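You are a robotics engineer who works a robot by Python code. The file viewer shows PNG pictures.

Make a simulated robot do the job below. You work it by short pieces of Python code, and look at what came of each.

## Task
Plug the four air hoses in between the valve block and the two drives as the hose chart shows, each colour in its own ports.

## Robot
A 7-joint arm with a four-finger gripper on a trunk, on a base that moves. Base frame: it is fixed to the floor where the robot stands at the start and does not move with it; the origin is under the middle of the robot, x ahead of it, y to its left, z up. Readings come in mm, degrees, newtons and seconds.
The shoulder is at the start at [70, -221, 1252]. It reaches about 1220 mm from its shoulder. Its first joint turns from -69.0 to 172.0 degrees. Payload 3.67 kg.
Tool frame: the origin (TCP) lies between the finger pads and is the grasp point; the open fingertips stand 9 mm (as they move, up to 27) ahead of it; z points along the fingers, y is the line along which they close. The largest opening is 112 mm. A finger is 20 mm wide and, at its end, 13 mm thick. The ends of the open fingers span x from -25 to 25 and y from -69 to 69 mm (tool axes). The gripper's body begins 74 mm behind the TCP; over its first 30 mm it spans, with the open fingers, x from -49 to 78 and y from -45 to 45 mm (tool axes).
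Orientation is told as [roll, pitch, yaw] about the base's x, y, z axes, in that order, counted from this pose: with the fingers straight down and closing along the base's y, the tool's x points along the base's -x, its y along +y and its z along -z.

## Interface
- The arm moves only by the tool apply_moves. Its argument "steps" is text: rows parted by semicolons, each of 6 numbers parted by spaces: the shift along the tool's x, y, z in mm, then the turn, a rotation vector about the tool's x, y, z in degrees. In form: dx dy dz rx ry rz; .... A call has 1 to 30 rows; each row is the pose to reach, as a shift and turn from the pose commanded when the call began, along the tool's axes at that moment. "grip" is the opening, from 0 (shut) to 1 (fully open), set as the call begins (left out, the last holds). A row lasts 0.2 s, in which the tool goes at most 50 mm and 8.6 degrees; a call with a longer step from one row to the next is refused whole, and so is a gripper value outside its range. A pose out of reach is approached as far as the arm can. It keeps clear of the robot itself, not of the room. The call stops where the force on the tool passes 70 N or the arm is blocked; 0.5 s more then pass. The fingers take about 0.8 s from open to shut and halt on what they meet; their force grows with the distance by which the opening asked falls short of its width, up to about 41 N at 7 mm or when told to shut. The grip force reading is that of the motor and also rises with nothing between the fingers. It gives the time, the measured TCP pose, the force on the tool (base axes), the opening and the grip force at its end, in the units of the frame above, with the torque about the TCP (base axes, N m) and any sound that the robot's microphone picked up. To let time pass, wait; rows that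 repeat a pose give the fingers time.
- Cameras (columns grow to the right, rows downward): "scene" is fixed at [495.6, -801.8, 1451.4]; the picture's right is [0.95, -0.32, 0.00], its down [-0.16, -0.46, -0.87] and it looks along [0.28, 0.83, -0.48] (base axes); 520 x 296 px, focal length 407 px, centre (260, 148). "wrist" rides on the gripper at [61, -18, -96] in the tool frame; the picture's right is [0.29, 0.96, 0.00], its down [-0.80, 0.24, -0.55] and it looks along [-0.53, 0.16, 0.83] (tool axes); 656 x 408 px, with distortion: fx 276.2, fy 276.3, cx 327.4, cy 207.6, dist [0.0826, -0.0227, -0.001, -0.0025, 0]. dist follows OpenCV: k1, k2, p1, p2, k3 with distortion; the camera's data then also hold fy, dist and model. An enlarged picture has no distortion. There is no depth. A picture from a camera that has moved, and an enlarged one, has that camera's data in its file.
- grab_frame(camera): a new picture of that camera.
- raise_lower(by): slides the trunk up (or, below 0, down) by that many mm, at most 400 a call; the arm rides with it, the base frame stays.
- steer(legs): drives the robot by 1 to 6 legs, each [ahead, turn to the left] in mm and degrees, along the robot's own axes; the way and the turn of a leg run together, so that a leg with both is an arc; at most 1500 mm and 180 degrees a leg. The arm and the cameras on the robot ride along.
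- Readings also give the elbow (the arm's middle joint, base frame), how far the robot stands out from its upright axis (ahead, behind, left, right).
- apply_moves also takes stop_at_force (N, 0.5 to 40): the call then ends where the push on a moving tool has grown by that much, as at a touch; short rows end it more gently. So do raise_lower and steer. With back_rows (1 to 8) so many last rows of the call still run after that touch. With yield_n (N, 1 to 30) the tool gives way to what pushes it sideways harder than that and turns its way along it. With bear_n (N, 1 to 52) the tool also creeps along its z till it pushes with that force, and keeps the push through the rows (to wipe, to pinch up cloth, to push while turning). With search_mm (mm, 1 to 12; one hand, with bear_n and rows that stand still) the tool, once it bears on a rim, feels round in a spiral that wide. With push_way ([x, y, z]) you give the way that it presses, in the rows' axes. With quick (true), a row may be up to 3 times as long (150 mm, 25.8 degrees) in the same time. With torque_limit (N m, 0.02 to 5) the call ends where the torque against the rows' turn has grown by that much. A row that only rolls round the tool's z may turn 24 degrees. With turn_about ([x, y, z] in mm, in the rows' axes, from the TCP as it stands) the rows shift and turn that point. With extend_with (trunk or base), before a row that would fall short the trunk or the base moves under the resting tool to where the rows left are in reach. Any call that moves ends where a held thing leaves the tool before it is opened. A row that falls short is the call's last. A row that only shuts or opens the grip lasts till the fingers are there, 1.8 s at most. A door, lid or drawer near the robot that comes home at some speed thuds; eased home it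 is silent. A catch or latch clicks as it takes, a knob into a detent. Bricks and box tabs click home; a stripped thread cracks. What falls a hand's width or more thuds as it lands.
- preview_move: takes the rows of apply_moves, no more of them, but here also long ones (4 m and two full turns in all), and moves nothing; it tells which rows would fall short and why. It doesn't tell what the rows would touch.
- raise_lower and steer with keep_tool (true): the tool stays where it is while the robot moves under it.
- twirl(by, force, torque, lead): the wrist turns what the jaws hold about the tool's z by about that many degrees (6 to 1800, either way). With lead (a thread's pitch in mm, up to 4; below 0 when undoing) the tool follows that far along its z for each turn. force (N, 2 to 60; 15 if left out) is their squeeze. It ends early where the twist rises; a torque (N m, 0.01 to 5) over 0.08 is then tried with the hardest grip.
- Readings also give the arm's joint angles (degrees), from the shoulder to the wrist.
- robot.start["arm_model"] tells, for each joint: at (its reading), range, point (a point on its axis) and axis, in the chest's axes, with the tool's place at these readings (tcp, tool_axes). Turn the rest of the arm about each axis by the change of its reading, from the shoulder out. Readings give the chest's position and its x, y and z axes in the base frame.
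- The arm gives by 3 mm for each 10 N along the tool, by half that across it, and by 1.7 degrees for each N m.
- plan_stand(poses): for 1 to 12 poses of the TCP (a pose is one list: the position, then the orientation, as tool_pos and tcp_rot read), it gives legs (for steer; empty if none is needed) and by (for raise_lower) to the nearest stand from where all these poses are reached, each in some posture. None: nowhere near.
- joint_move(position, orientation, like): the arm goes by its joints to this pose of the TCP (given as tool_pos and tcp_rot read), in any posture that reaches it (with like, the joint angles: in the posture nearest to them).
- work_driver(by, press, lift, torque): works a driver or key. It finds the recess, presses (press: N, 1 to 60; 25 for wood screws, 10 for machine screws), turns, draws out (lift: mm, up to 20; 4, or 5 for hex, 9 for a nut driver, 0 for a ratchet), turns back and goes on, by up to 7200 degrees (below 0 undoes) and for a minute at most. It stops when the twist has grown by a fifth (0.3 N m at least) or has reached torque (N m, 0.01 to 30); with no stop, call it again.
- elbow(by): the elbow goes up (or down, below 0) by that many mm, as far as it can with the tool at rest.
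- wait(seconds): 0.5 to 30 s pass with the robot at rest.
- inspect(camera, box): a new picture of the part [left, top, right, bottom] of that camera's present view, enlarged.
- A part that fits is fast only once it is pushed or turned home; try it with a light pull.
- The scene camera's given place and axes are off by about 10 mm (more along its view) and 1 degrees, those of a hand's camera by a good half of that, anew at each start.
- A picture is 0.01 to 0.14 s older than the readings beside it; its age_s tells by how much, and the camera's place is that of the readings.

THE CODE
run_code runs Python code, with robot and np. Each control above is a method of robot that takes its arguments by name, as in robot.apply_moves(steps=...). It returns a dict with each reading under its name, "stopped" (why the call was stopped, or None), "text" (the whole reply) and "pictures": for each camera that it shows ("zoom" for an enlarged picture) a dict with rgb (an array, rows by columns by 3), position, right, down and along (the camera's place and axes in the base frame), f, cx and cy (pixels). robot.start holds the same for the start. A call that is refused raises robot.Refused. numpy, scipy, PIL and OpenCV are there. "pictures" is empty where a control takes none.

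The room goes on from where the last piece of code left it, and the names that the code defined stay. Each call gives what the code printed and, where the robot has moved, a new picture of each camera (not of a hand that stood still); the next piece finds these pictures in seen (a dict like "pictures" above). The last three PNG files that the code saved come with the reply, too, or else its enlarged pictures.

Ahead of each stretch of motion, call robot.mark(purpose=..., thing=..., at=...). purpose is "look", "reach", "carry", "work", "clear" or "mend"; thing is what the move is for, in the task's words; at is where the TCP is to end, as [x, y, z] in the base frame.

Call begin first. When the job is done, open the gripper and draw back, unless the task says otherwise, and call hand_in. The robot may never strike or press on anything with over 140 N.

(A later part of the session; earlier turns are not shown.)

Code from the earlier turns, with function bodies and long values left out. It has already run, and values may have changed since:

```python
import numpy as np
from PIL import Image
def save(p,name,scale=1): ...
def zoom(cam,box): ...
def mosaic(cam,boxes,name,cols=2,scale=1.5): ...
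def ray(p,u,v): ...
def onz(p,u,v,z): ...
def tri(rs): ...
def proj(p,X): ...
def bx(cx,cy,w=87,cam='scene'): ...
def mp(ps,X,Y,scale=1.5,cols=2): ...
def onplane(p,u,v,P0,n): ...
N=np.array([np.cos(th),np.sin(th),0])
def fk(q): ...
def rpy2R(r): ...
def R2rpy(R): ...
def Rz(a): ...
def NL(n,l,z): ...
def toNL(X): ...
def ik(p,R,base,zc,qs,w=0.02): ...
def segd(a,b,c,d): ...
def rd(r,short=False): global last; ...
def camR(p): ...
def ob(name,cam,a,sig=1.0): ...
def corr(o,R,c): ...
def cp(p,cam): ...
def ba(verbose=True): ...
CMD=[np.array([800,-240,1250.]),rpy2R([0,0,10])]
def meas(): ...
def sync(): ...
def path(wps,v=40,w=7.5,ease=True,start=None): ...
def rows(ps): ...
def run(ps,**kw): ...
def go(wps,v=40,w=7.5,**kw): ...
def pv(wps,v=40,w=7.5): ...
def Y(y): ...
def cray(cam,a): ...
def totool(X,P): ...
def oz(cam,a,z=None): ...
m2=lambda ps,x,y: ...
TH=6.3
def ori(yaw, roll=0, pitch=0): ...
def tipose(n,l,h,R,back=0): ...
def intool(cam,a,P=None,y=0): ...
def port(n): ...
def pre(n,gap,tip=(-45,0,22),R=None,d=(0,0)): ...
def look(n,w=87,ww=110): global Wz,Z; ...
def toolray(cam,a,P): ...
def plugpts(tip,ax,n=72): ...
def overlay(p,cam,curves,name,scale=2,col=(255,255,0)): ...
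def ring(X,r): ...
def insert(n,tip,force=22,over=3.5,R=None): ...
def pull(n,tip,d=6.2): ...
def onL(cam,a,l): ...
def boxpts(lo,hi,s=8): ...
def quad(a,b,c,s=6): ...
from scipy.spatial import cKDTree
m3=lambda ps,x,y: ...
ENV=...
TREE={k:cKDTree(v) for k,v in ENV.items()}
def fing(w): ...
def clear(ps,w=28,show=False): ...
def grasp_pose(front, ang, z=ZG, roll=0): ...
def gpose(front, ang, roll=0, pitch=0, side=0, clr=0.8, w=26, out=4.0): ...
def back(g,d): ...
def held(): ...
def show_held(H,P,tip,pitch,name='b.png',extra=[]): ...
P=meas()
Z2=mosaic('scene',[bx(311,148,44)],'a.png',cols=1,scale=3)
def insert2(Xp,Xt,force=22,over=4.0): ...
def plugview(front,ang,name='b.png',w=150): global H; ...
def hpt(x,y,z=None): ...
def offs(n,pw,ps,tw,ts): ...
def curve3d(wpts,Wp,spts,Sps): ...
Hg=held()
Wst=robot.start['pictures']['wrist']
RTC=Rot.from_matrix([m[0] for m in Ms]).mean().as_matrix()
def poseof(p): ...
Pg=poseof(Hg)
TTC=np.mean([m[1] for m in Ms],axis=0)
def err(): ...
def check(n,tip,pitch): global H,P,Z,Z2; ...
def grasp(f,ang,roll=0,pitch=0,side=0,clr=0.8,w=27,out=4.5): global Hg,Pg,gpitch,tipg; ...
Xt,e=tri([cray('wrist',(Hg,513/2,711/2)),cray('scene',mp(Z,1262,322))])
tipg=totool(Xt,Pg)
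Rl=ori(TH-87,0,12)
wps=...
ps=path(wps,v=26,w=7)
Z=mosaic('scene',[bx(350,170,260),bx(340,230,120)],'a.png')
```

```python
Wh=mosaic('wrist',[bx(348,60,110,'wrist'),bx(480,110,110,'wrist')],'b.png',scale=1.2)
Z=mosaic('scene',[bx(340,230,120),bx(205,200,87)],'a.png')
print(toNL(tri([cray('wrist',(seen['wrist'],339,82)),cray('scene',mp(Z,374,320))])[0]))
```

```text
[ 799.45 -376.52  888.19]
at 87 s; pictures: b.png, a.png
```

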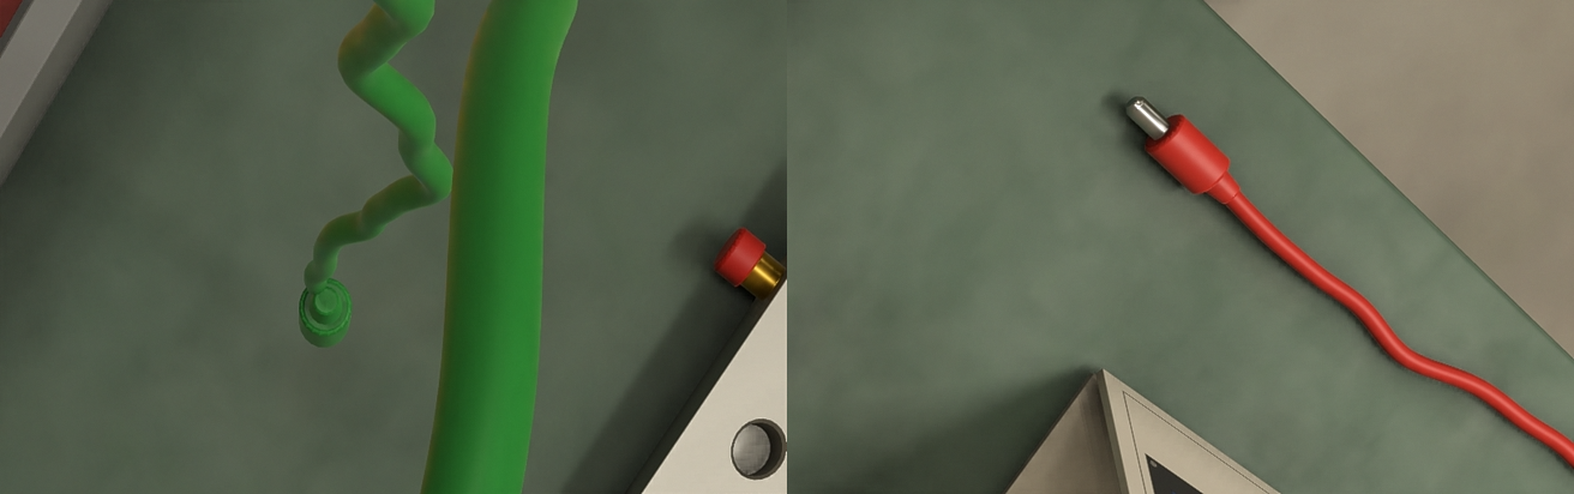

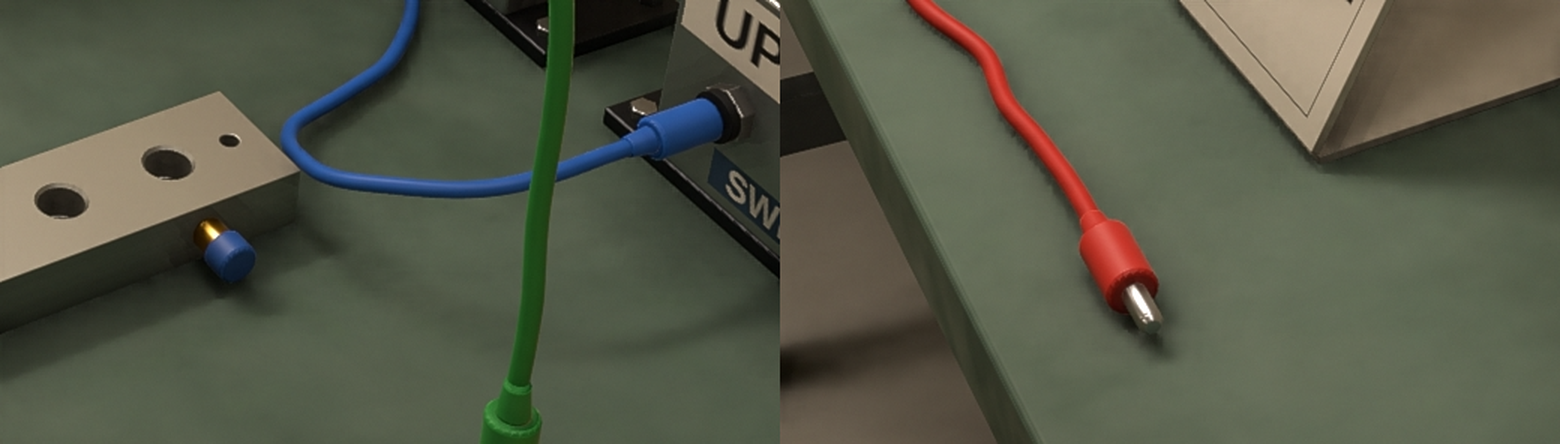

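```python
def greentip():
    p=robot.grab_frame(camera='scene')['pictures']['scene'];im=p['rgb'].astype(int)
    m=(im[...,1]>im[...,0]*1.6+8)&(im[...,1]>im[...,2]*1.6+8)
    m[:200]=False
    ys,xs=np.nonzero(m)
    if len(ys)==0: return None
    y=ys.max();return (xs[ys>=y-3].mean().round(1),y)
r=robot.wait(seconds=4);print(r['time'])
print([greentip() for i in range(10)])
Wh=mosaic('wrist',[bx(348,60,110,'wrist')],'b.png',scale=1.2,cols=1)
Z=mosaic('scene',[bx(345,245,120)],'a.png',cols=1)
```

```text
94.9
[(np.float64(342.9), np.int64(252)), (np.float64(343.0), np.int64(253)), (np.float64(343.7), np.int64(254)), (np.float64(344.1), np.int64(254)), (np.float64(344.6), np.int64(254)), (np.float64(344.6), np.int64(255)), (np.float64(344.9), np.int64(255)), (np.float64(345.0), np.int64(255)), (np.float64(345.1), np.int64(255)), (np.float64(345.4), np.int64(255))]
at 96 s; pictures: scene, wrist, b.png, a.png
```

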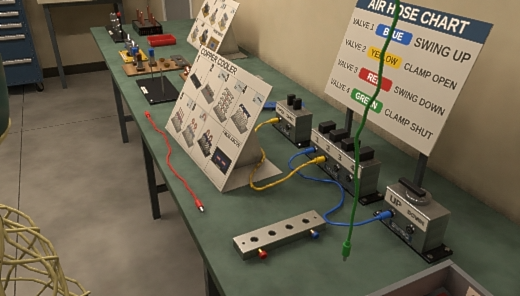

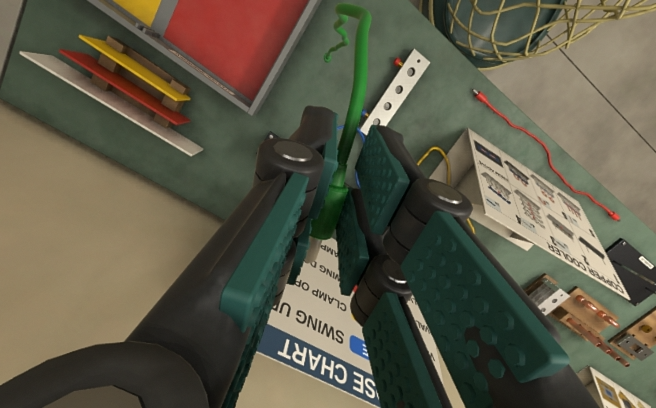

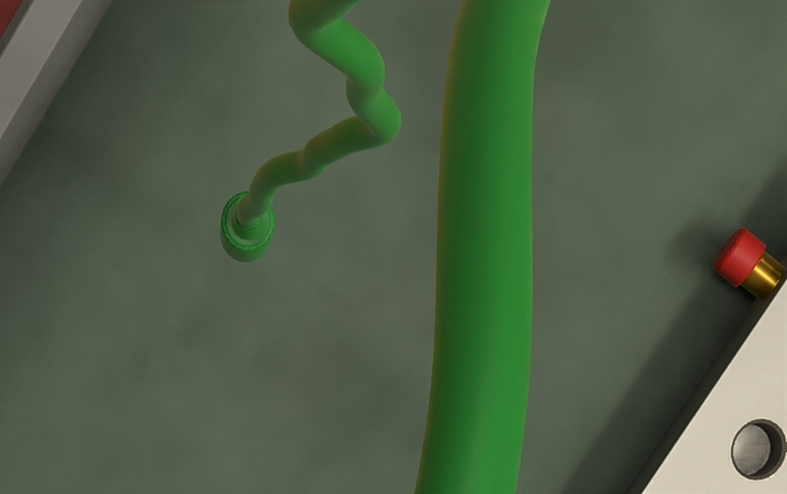

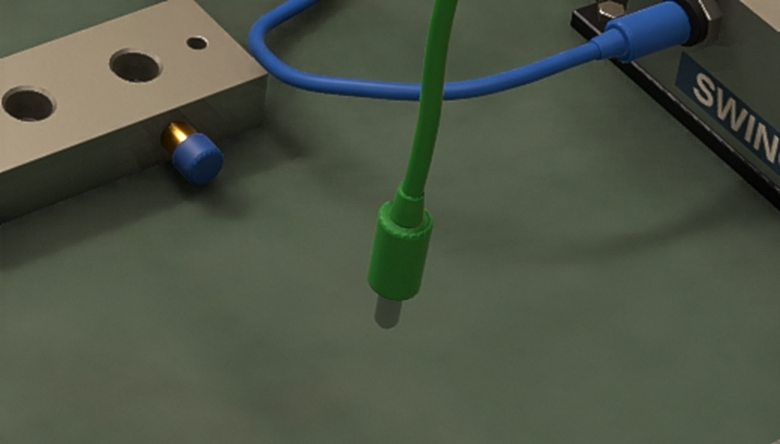

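```python
tipg=np.array([-46.0,-0.3,17.0]);Rin=ori(TH,0,12)
tgt=pre('CS',9,tipg,Rin);print(toNL(tgt[0]))
wps=[(NL(884,-388,1408),ori(TH+22,0,12)),(NL(893,-342,1385),ori(TH+26,0,12)),(NL(908,-262,1315),ori(TH+32,0,12)),(NL(922,-145,1205),ori(TH+35,0,12)),(NL(935,-35,1095),ori(TH+35,0,12)),(NL(928,70,985),ori(TH+25,0,12)),(NL(915,130,910),ori(TH+7,0,12)),tgt]
ps=path(wps,v=30,w=7);clear(ps,w=15)
```

```text
[920.6  143.58 895.15]
n 29 {('body', 'blocks'): (20, 28), ('fing', 'ports'): (30, 28), ('fing', 'blocks'): (34, 28), ('body', 'sign'): (41, 25)} q end [106.  -4.   2.  72.   5. -45.  19.]
at 96 s; pictures: none, as the robot has not moved
```

```python
robot.mark(purpose='carry',thing='green hose',at=list(pre('CS',-16,tipg,Rin)[0]))
r=run(ps)
check('CS',tipg,12)
```

```text
t 102.2 pos [899.0, 244.8, 893.8] NL [920.4 144.7 893.8] rot [0.0, 12.2, 6.4] F [-0.2, -0.3, -0.6] M [-0.02, 0.02, 0.04] w 15.0 gf 40.6 stop None
   q [105.9, -4.6, 1.7, 71.7, 6.2, -45.3, 18.6] elbow [688.3, 100.4, 1487.6]
    ["joints allow a turn about the tool's z of: [170.0, -230.0]"]
   err NL [-0.2  1.1 -1.4] rot [-0.02  0.2   0.1 ]
tip rel port [-8.85  2.14 -1.04] port px [492.13 707.48] [439.   211.89] tip px [548.82 610.85] [388.94 221.41]
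at 103 s; pictures: scene, wrist, b.png, a.png
```

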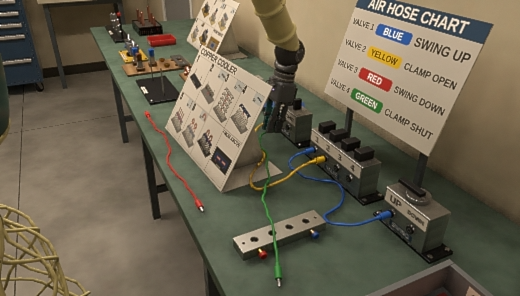

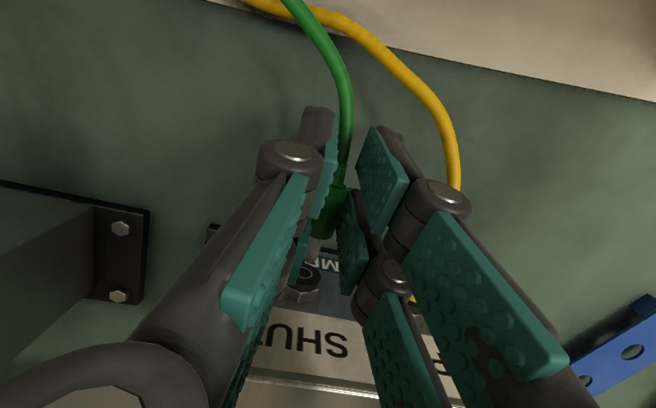

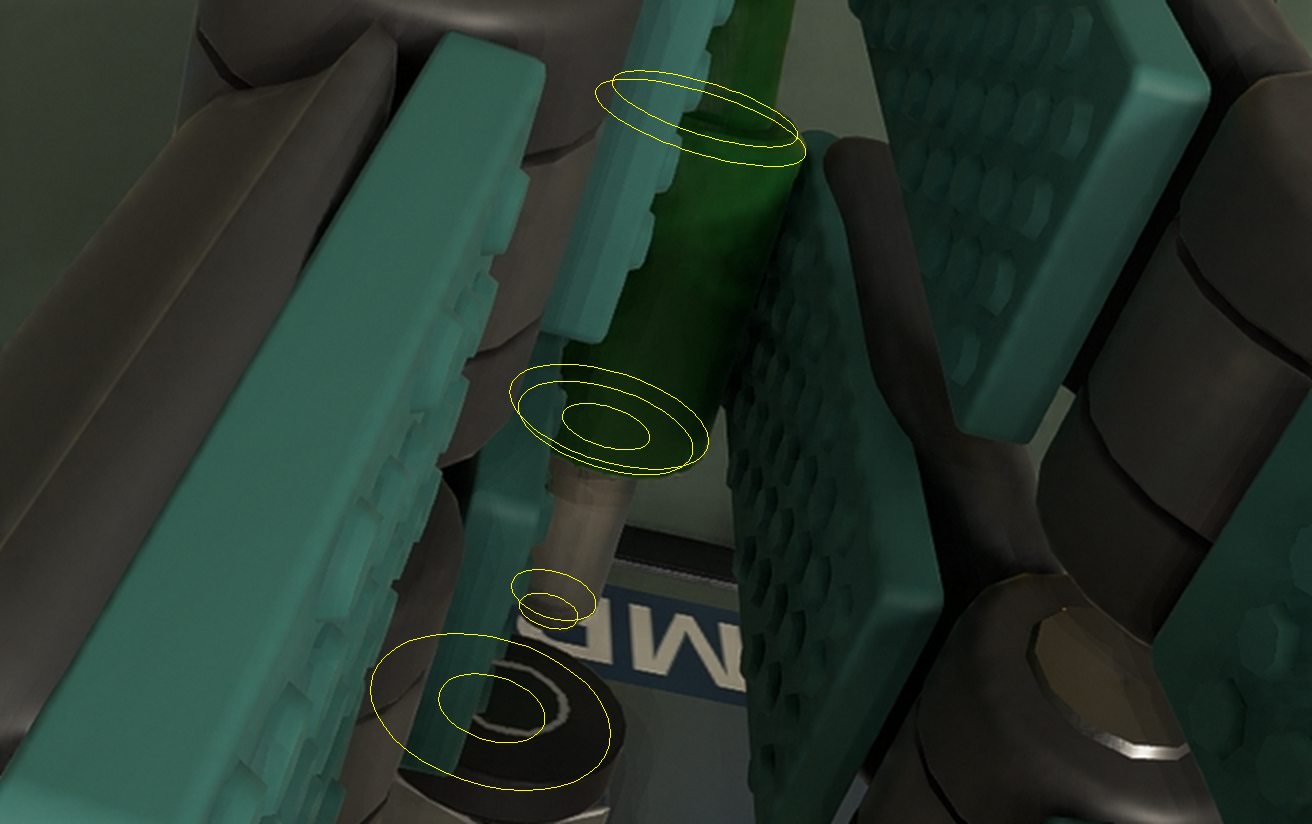

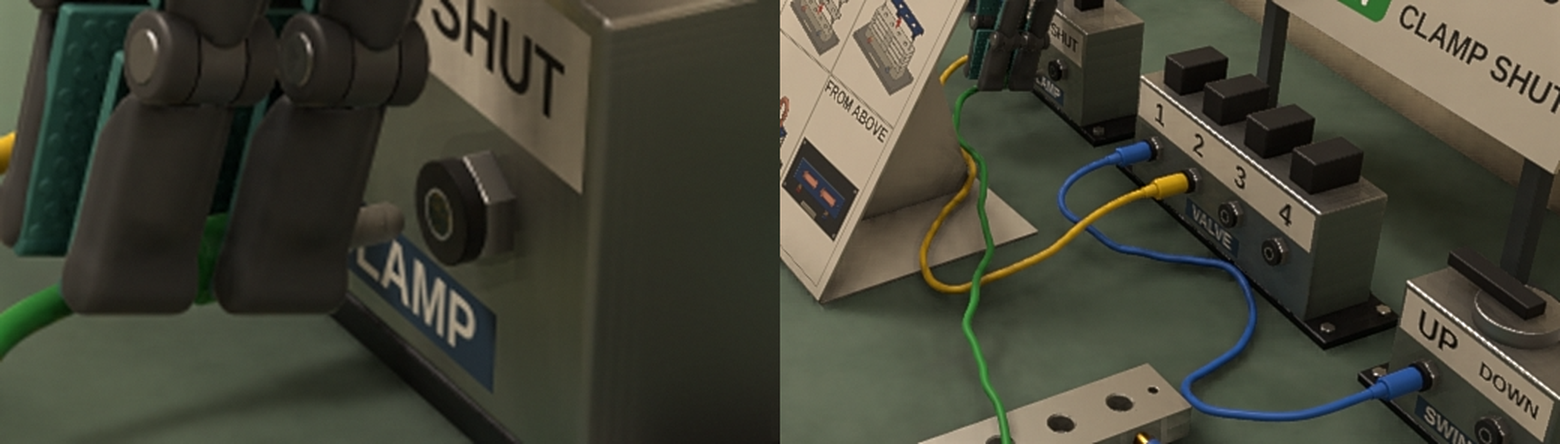

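```python
Xp,Xt=offs('CS',(514,699),(438,213),(555,608),(395,219))
TIP=totool(Xt,P)
robot.mark(purpose='work',thing='green hose',at=list(CMD[0]+N*24))
r=insert2(Xp,Xt,over=5)
if 'snap' in r['text'] and not r['stopped']: r=pull('CS',TIP,d=8.3)
Z=mosaic('scene',[bx(285,125,60),bx(278,265,87)],'a.png')
Hh=held();save(Hh,'b.png',1.2)
```

```text
port [971.39 144.9  867.62] tip [962.89 145.77 867.64] diff [ 8.49 -0.88 -0.02] 0.4608208750825476 0.7575624673102217 tool [-46.73   0.05  17.12]
to port [ 8.49 -0.88 -0.02]
t 105.1 pos [922.9, 246.1, 895.7] NL [944.3 143.3 895.7] rot [0.0, 12.7, 6.6] F [-12.0, 0.4, 0.0] M [0.01, 0.28, 0.1] w 15.0 gf 40.9 stop None
   q [103.8, -3.8, 1.4, 66.5, 5.9, -49.2, 18.1] elbow [693.5, 95.4, 1471.5]
    ["joints allow a turn about the tool's z of: [170.0, -220.0]", 'heard: snap']
   err NL [-4.8  0.6  0.6] rot [-0.08  0.7   0.3 ]
t 105.8 pos [922.5, 246.0, 895.2] NL [943.9 143.3 895.2] rot [0.3, 11.8, 6.5] F [7.7, 3.5, -4.3] M [0.08, -0.02, 0.09] w 15.0 gf 40.8 stop None
   q [104.4, -4.0, 1.4, 67.8, 5.8, -47.6, 18.1] elbow [690.4, 97.6, 1475.1]
    ["joints allow a turn about the tool's z of: [170.0, -220.0]"]
   err NL [3.1 0.6 0.1] rot [ 0.31 -0.17  0.14]
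tip rel port [15.1   0.29 -0.07] F [ 8.04  2.63 -4.3 ]
at 106 s; pictures: scene, wrist, a.png, b.png
```

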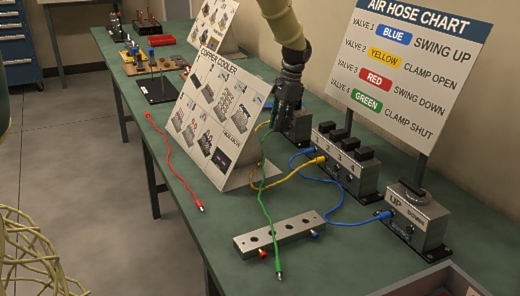

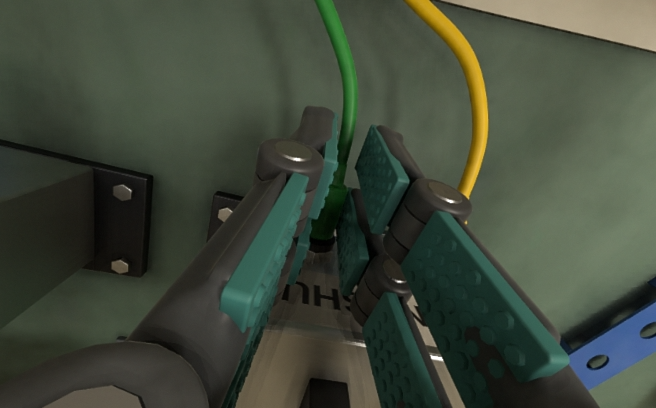

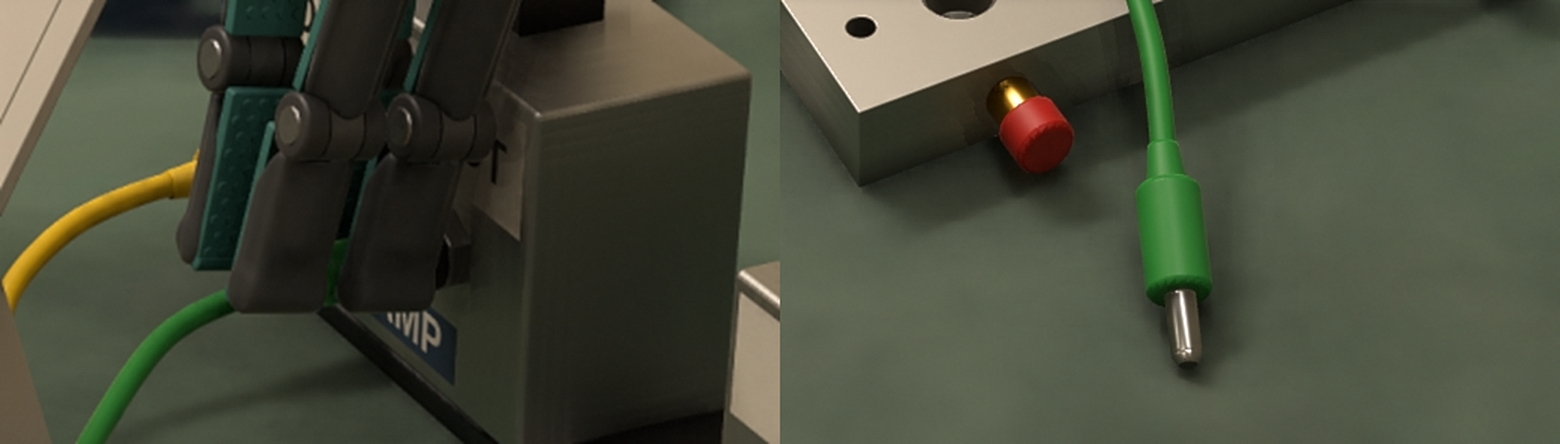

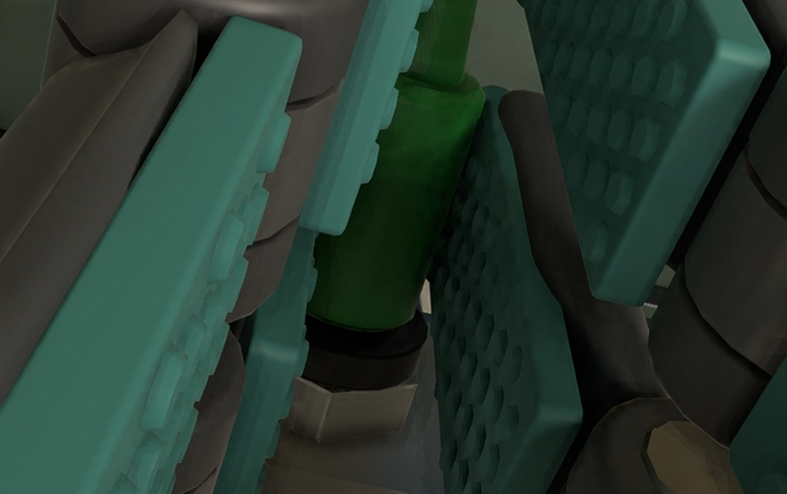

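```python
for zt,zr in [(827,827),(825,832),(824,835)]:
    t=toNL(oz('scene',mp(Z,1186,357),zt));fr=toNL(oz('scene',mp(Z,1178,283),zt+(zr-zt)*16.3/41.5));rr=toNL(oz('scene',mp(Z,1167,186),zr))
    print(t,fr,rr,np.linalg.norm(t-rr),np.linalg.norm(t-fr),np.degrees(np.arctan2(t[1]-rr[1],t[0]-rr[0])))
print('knob',toNL(oz('scene',mp(Z,1044,146),831)),'bar corner',toNL(oz('scene',mp(Z,861,111),843)))
ENV['bar']=np.vstack([boxpts((638,-275,820),(850,-215,843),5),boxpts((672,-298,823),(690,-275,840),4),boxpts((803,-292,823),(821,-265,840),4)]);TREE['bar']=cKDTree(ENV['bar'])
```

```text
[ 682.7  -357.59  827.  ] [ 691.01 -338.04  827.  ] [ 702.41 -310.96  827.  ] 50.61851159542396 21.240626687462978 -112.91505335096981
[ 683.61 -356.02  825.  ] [ 690.66 -338.65  827.75] [ 699.97 -315.26  832.  ] 44.474021216238725 18.9434996546495 -111.86250873530739
[ 684.07 -355.24  824.  ] [ 690.39 -339.12  828.32] [ 698.5  -317.84  835.  ] 41.57031593914062 17.844546315493474 -111.10278673401895
knob [ 680.32 -291.29  831.  ] bar corner [ 641.42 -274.49  843.  ]
at 106 s; pictures: none, as the robot has not moved
```

```python
import os,glob
fs=sorted(glob.glob('*wrist*.png'),key=os.path.getmtime);print(fs[-14:])
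def mkcam(pos,rpy):
    R=rpy2R(rpy);Rc=R@RTC;p=dict(Wst);p.update(position=np.array(pos)+R@TTC,right=Rc[:,0],down=Rc[:,1],along=Rc[:,2]);return p
Wk=mkcam([1114.3,-319.4,1300.4],[0,11.9,-80.7])
for n,b,t in [('mid',(47,186),(8,193)),('right',(45,275),(12,286)),('left',(28,56),(0,46))]:
    B0=oz('wrist',(Wk,*b),825);o,d=cray('wrist',(Wk,*t));X,e=tri([(o,d),(B0,np.array([0,0,1.]))]);print(n,toNL(B0),toNL(X),e[0])
print(toNL(oz('wrist',(Wk,255,123),886)),toNL(oz('wrist',(Wk,2,42),886)))
```

```text
[]
mid [ 628.67 -744.53  825.  ] [ 625.71 -740.68  891.78] 4.857586832388945
right [ 626.08 -960.21  825.  ] [ 619.38 -954.79  880.1 ] 8.610239778263132
left [ 605.63 -517.92  825.  ] [ 604.63 -513.53  867.31] 4.500570952203196
[ 976.46 -486.25  886.  ] [ 622.31 -499.17  886.  ]
at 106 s; pictures: none, as the robot has not moved
```

```python
f=np.array([690.4,-339.0]);ang=-111
g=gpose(f,ang,0,26,w=26,clr=0.5,out=4);print(toNL(g[0]),toNL(g[1][:,1]))
hov=(g[0]+np.array([0,0,50]),g[1])
wps=[(CMD[0]+NL(-6,-4,40),CMD[1]),(NL(925,-30,965),ori(TH-18,0,14)),(NL(820,-230,960),ori(TH-70,0,20)),hov]
ps=[(CMD[0]+N*3,CMD[1])]+path(wps,v=40,w=8)
clear(ps,w=26);pv(wps+[g])
```

```text
[ 696.98 -321.87  855.53] [ 0.93 -0.36  0.  ]
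n 20 {('fing', 'ports'): (8, 0), ('fing', 'blocks'): (11, 0), ('body', 'blocks'): (15, 0), ('body', 'sign'): (29, 5), ('fing', 'bar'): (38, 19)} q end [139.  59. -22. 119.  39.  -5.  33.]
21 every row is in reach
at 106 s; pictures: scene, wrist
```

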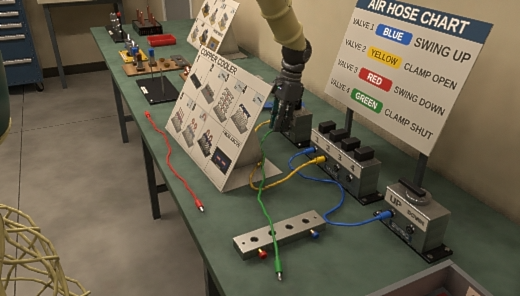

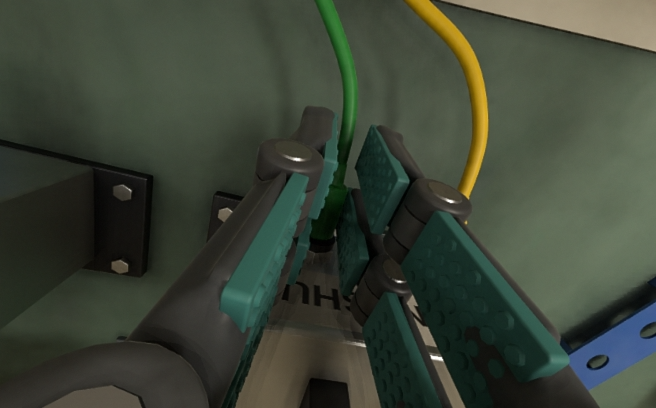

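```python
robot.mark(purpose='reach',thing='green hose',at=list(g[0]))
r=run(ps,grip=26/112)
Wn=robot.grab_frame(camera='wrist')['pictures']['wrist']
u=proj(cp(Wn,'wrist'),NL(697,-318,833));H=zoom('wrist',bx(u[0],u[1],260,'wrist'));save(H,'b.png',2)
Z=mosaic('scene',[bx(278,265,87),bx(280,130,87)],'a.png')
```

```text
t 110.3 pos [729.7, -244.4, 905.6] NL [ 698.5 -323.   905.6] rot [0.0, 26.2, -104.7] F [0.2, 0.0, 0.4] M [-0.04, -0.03, 0.01] w 25.8 gf 0.1 stop None
   q [139.8, 59.6, -21.8, 119.5, 38.6, -4.7, 32.8] elbow [604.5, -491.5, 1553.1]
    ["joints allow a turn about the tool's z of: [170.0, -320.0]"]
   err NL [ 1.5 -1.1  0.1] rot [ 0.19 -0.05 -0.  ]
at 110 s; pictures: scene, wrist, b.png, a.png
```

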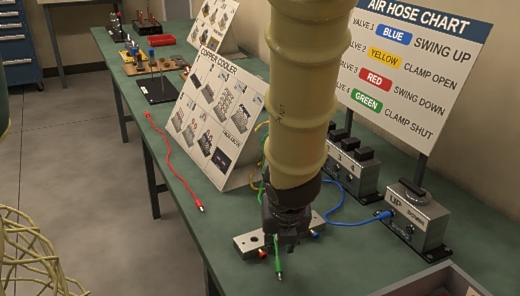

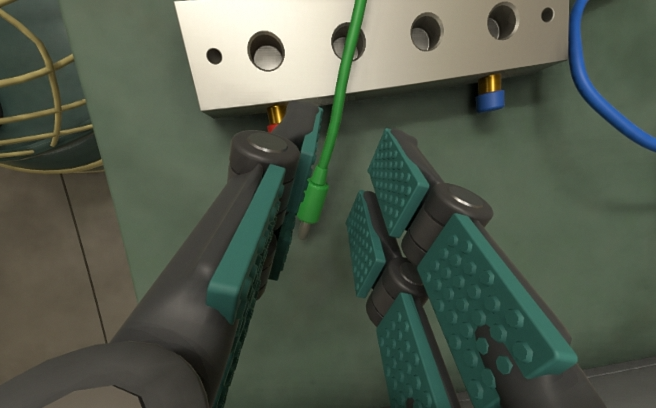

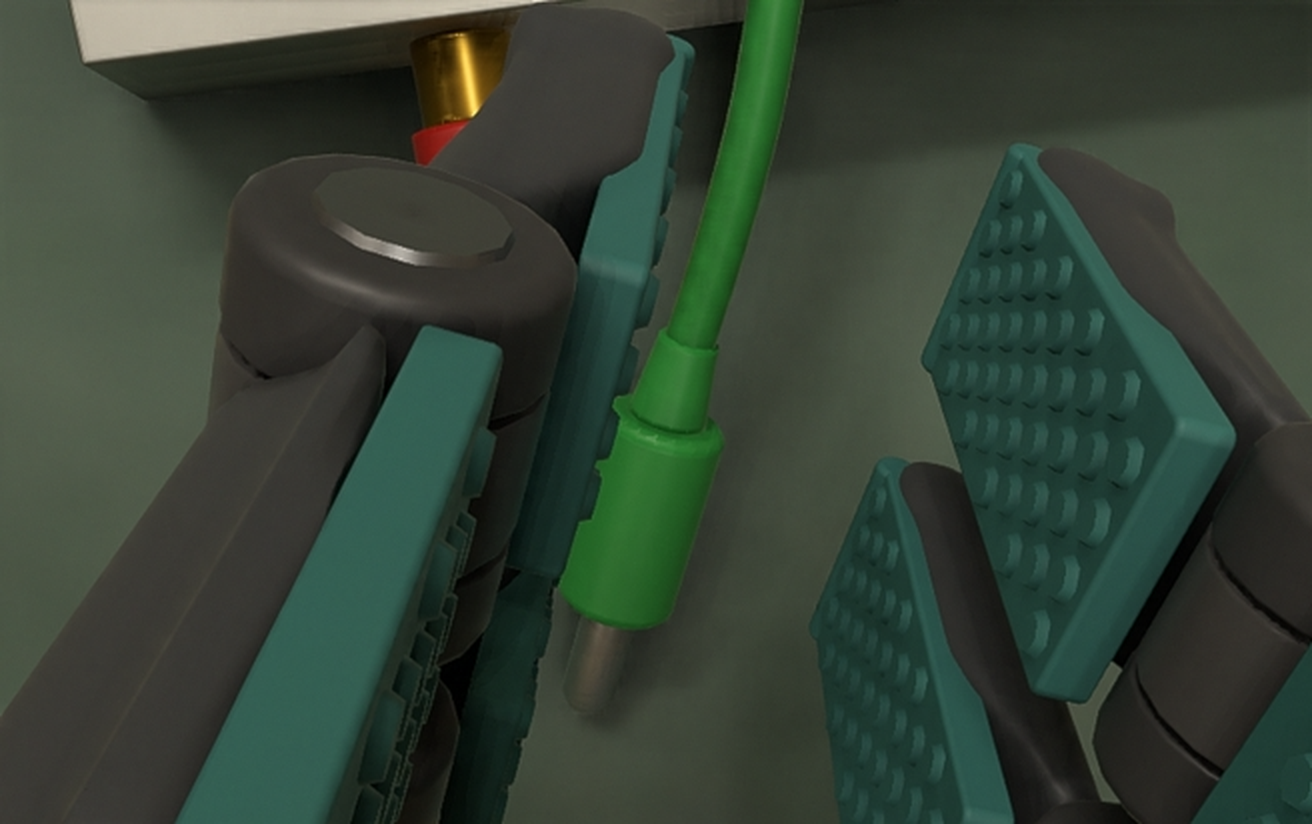

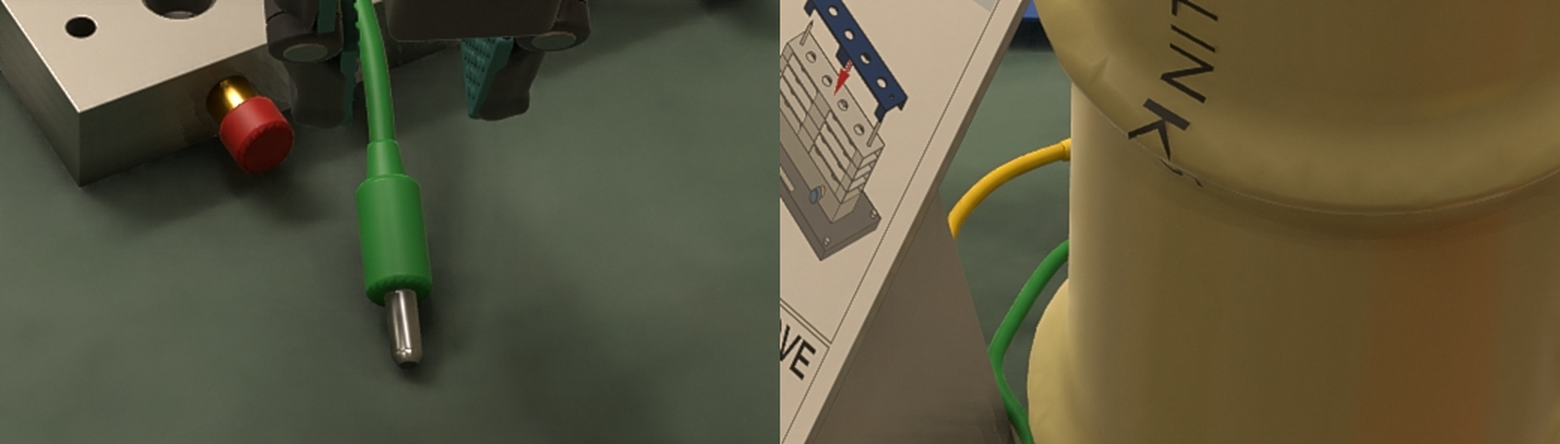

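```python
def t2(w,s,Zs=None):
    X,e=tri([cray('wrist',(H,w[0]/2,w[1]/2)),cray('scene',mp(Z if Zs is None else Zs,*s))]);return toNL(X),round(e[0],2)
pts=[t2((588,703),(406,357)),t2((616,603),(399,284)),t2((670,420),(387,188)),t2((691,340),(384,146))]
for p in pts: print(p)
d=pts[0][0]-pts[3][0];print('ang',np.degrees(np.arctan2(d[1],d[0])),'slope',np.degrees(np.arctan2(-d[2],np.hypot(d[0],d[1]))),np.linalg.norm(d))
print('knob stem',hpt(458,38,831),'cap edge',hpt(413,135,831),'bar edge',hpt(83,63,843),hpt(700,5,843))
```

```text
(array([ 684.69, -355.41,  823.97]), 0.63)
(array([ 689.81, -341.47,  830.61]), 0.44)
(array([ 698.41, -319.22,  835.76]), 0.59)
(array([ 701.86, -310.19,  839.15]), 0.26)
ang -110.79295555511234 slope 17.419646164074507 50.6942963119869
knob stem [ 679.76 -273.34  831.  ] cap edge [ 673.2  -283.64  831.  ] bar edge [ 641.28 -275.04  843.  ] [ 706.55 -274.36  843.  ]
at 110 s; pictures: none, as the robot has not moved
```

```python
f=np.array([690.2,-340.2]);ang=-111
gs=[gpose(f,ang,0,26,side=s,w=26,clr=c,out=5.5) for s,c in [(2.5,10),(9,8),(14,6),(14,0.8)]]
ps=path(gs[:1],v=16)[:-1]+gs
clear(ps,w=26)
r=run(ps)
if abs(r['ft_force'][2])<4 and np.linalg.norm(r['ft_force'][:2])<4 and not r['stopped']:
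    r=run([tuple(CMD)]*2,grip=0)
Hg=held();Pg=poseof(Hg);save(Hg,'b.png',2)
Z=mosaic('scene',[bx(282,265,87)],'a.png',cols=1,scale=1.5)
```

```text
n 7 {('fing', 'bar'): (4, 5)} q end [130.  62. -14. 114.  38.  -5.  32.]
t 112.1 pos [742.5, -247.5, 856.6] NL [ 710.9 -327.5  856.6] rot [0.0, 26.0, -104.6] F [0.2, 0.6, 0.0] M [0.02, -0.01, 0.03] w 25.8 gf 0.0 stop None
   q [129.8, 62.5, -13.8, 114.3, 37.7, -4.4, 32.2] elbow [620.7, -491.4, 1503.7]
    ["joints allow a turn about the tool's z of: [170.0, -310.0]"]
   err NL [ 0.5 -0.8  0.8] rot [ 0.  -0.   0.1]
t 112.8 pos [742.8, -247.1, 856.4] NL [ 711.2 -327.1  856.4] rot [-0.1, 26.0, -104.6] F [-0.3, -0.3, 0.8] M [0.0, 0.0, 0.02] w 15.0 gf 40.8 stop None
   q [129.7, 62.5, -13.7, 114.2, 37.7, -4.5, 32.3] elbow [620.8, -489.2, 1503.9]
    ['mean force: [-0.21, -0.02, 0.22]', "joints allow a turn about the tool's z of: [170.0, -310.0]"]
   err NL [ 0.8 -0.5  0.6] rot [0.02 0.09 0.14]
at 113 s; pictures: scene, wrist, b.png, a.png
```

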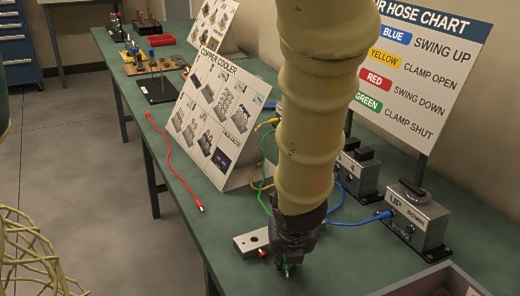

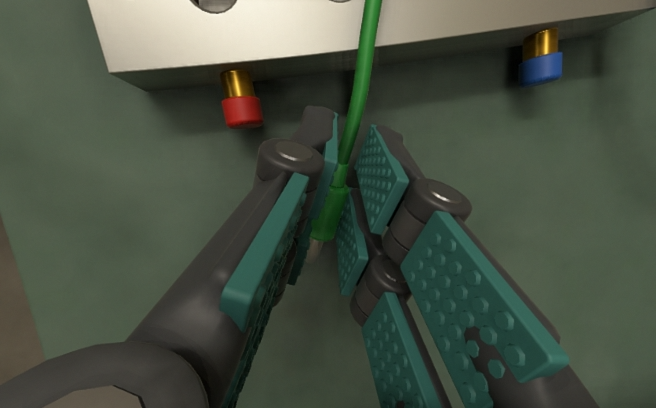

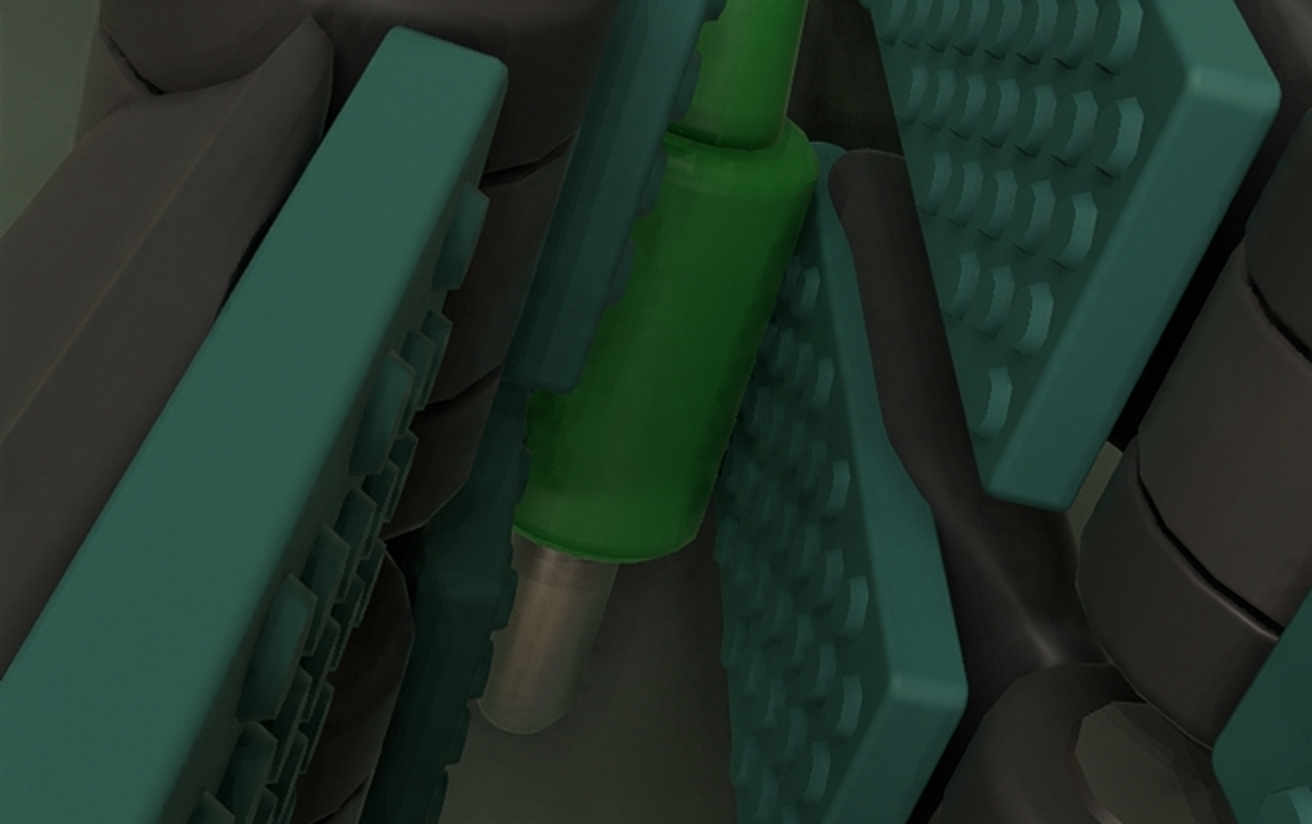

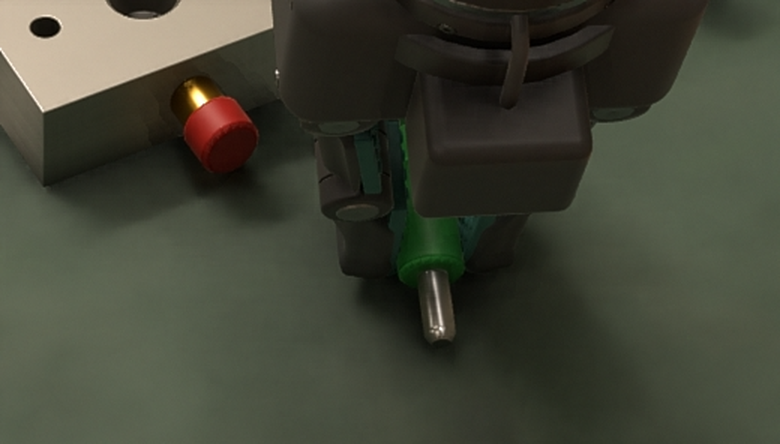

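```python
H=Hg
Xt,e=tri([cray('wrist',(Hg,521/2,712/2)),cray('scene',mp(Z,440,335,cols=1))]);Xf,e2=tri([cray('wrist',(Hg,596/2,503/2)),cray('scene',mp(Z,432,266,cols=1))])
tipg=totool(Xt,Pg);ff=totool(Xf,Pg);print(tipg,e,ff,e2,np.degrees(np.arctan2(ff[2]-tipg[2],ff[0]-tipg[0])))
gp=10;Rin=ori(TH,0,gp)
tgt=pre('V4',9,tipg,Rin);print(toNL(tgt[0]))
wps=[(CMD[0]+NL(6,0,45),ori(TH-107,0,24)),(NL(800,-285,925),ori(TH-62,0,17)),(NL(880,-205,908),ori(TH-15,0,11)),(NL(910,-177,897),ori(TH-2,0,gp)),tgt]
ps=path(wps,v=28,w=8);clear(ps,w=15);pv(wps)
robot.mark(purpose='carry',thing='green hose',at=list(pre('V4',-16,tipg,Rin)[0]))
r=run(ps)
check('V4',tipg,gp)
```

```text
[-43.48  -0.37  14.23] [0.42737294594522823, 0.4273729459451886] [-27.46  -0.15  16.38] [0.5446187301509802, 0.5446187301507817] 7.62774616069501
[ 924.52 -172.67  891.68]
n 17 {('fing', 'bar'): (12, 0), ('body', 'blocks'): (21, 16), ('fing', 'ports'): (26, 16), ('fing', 'blocks'): (31, 16)} q end [111.  17.  -6.  85.  -1. -35.   1.]
17 every row is in reach
t 116.7 pos [938.2, -71.2, 890.8] NL [ 924.7 -173.7  890.8] rot [0.2, 9.8, 6.4] F [-0.6, 0.7, -0.3] M [0.03, -0.02, -0.01] w 15.0 gf 41.2 stop None
   q [111.4, 17.5, -5.9, 85.2, -0.8, -35.0, 1.0] elbow [740.9, -97.8, 1529.5]
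    ["joints allow a turn about the tool's z of: [210.0, -210.0]"]
   err NL [ 0.2 -1.1 -0.9] rot [ 0.22 -0.18  0.07]
tip rel port [-8.71 -0.13 -0.27] port px [526.48 708.76] [447.33 206.11] tip px [554.26 613.78] [397.49 222.38]
at 117 s; pictures: scene, wrist, b.png, a.png
```

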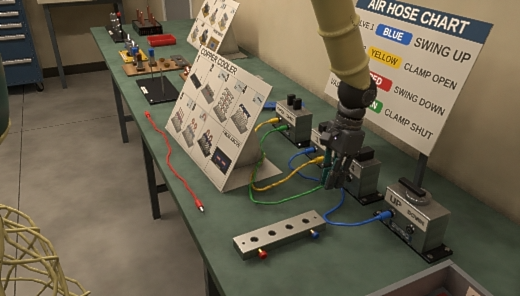

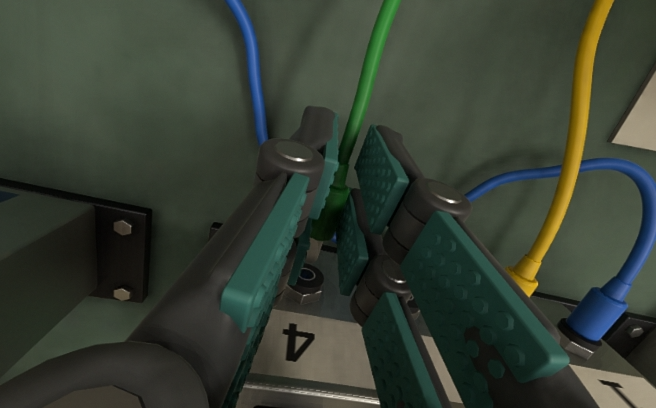

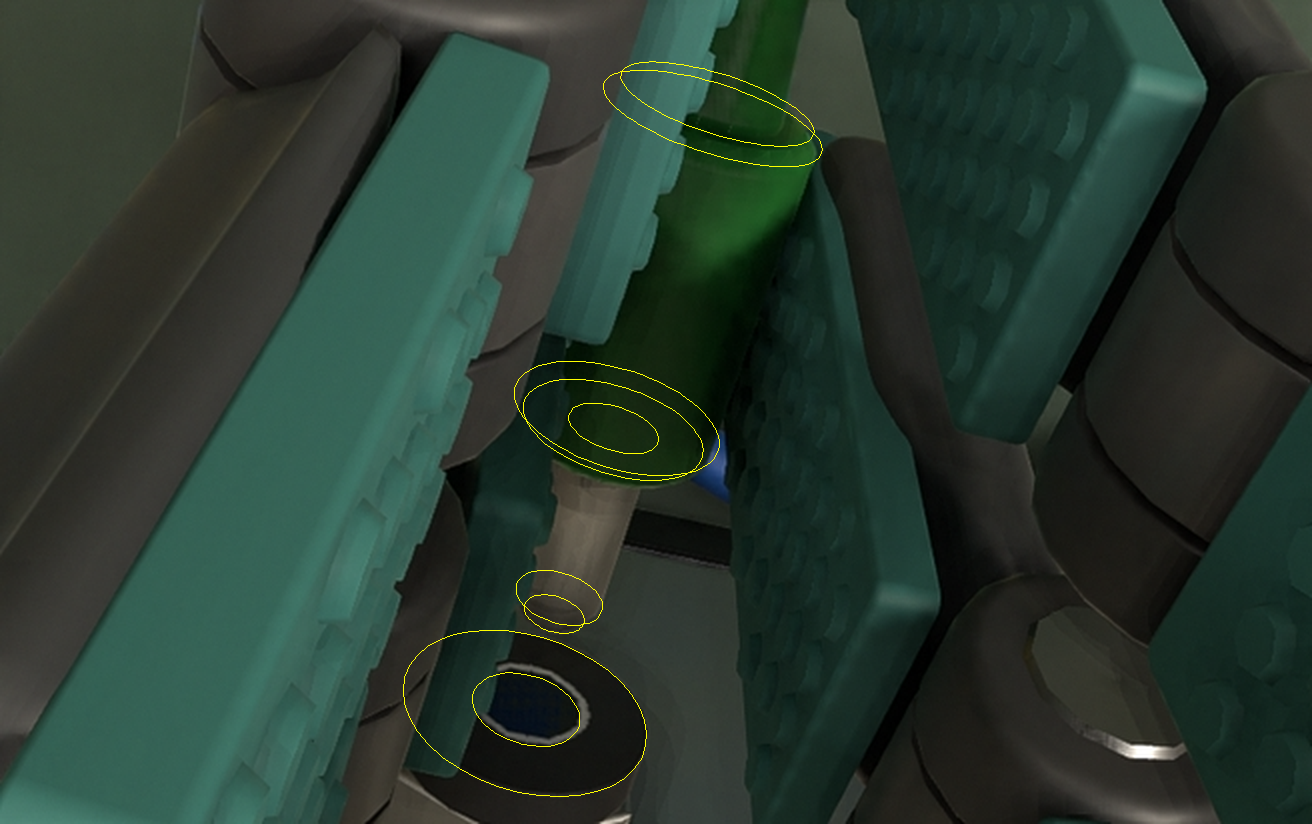

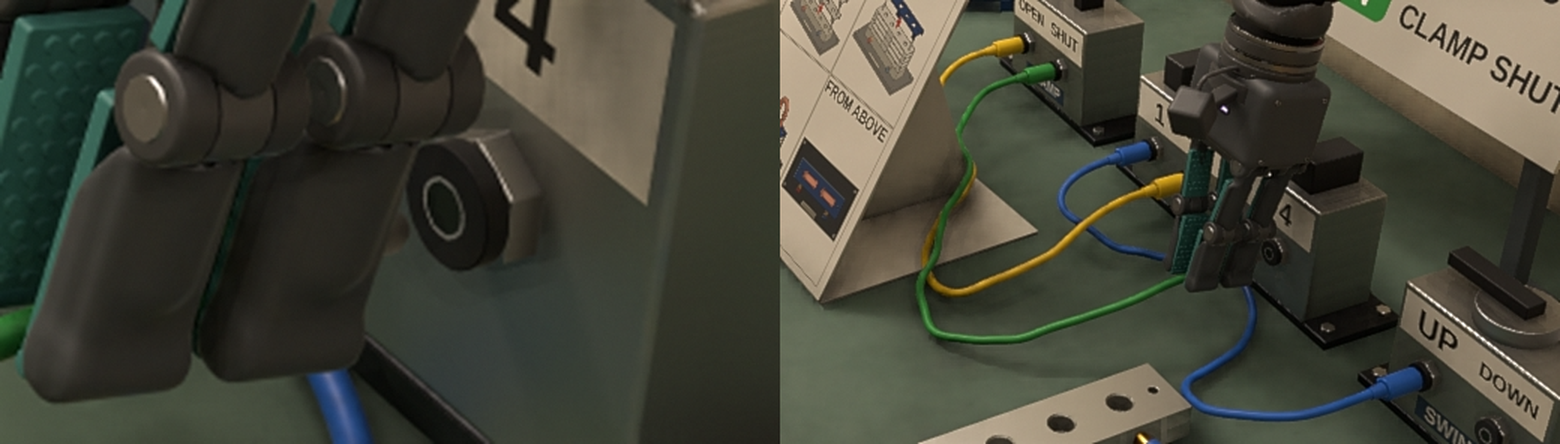

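```python
im=Image.fromarray(Z2[0]['rgb']).crop((230,90,350,190)).resize((1200,1000),Image.BICUBIC).point(lambda v:min(255,v*2.2));im.save('a.png')
Xp,Xt=offs('V4',(532,703),(444,208),(560,611),(400,231))
```

```text
port [ 973.61 -172.68  869.64] tip [ 966.44 -172.41  867.51] diff [ 7.17 -0.27  2.13] 0.004243348421884742 0.027817994540859262 tool [-45.14   0.38  16.32]
at 117 s; pictures: a.png
```

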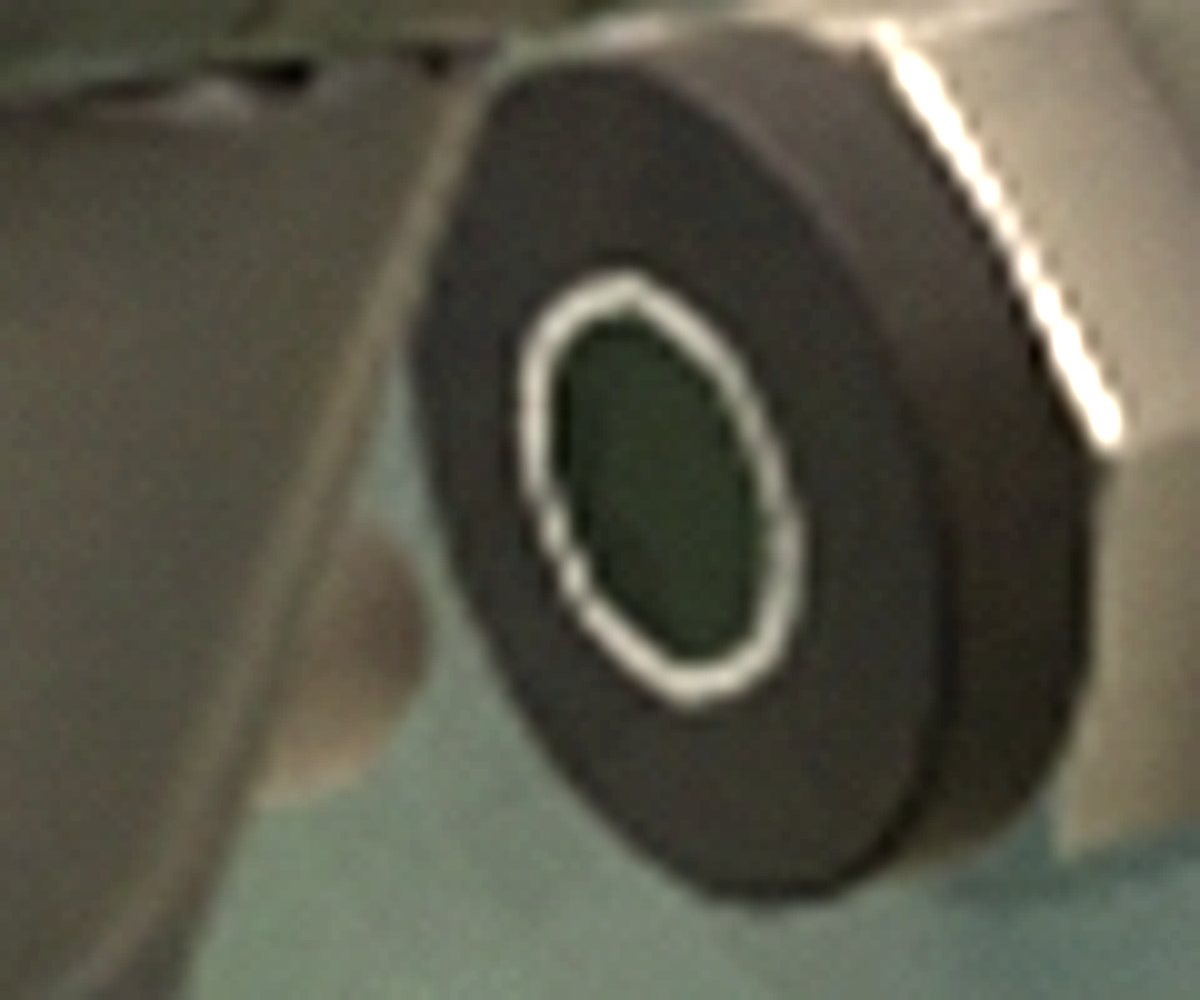

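```python
Xp,Xt=offs('V4',(532,703),(444,208.5),(560,611),(399,229.5))
TIP=totool(Xt,P)
robot.mark(purpose='work',thing='green hose',at=list(CMD[0]+N*24))
r=insert2(Xp,Xt,over=5)
if 'snap' in r['text'] and not r['stopped']: r=pull('V4',TIP,d=8.3)
Z=mosaic('scene',[bx(335,180,60),bx(200,200,87)],'a.png')
Hh=held();save(Hh,'b.png',1.2)
```

```text
port [ 973.66 -172.66  869.54] tip [ 966.17 -172.47  867.89] diff [ 7.49 -0.19  1.65] 0.01622085026660041 0.020728211628849087 tool [-44.81   0.31  15.99]
to port [ 7.49 -0.19  1.65]
t 118.6 pos [959.6, -66.3, 891.4] NL [ 946.5 -171.2  891.4] rot [0.1, 10.8, 6.4] F [-12.7, -0.6, -2.5] M [0.01, 0.32, 0.09] w 15.0 gf 40.4 stop None
   q [109.8, 17.4, -5.6, 80.6, -0.8, -39.0, 0.9] elbow [741.2, -94.1, 1517.1]
    ["joints allow a turn about the tool's z of: [210.0, -210.0]"]
   err NL [-5.5  1.7 -1.9] rot [0.01 0.81 0.08]
at 119 s; pictures: scene, wrist, a.png, b.png
```

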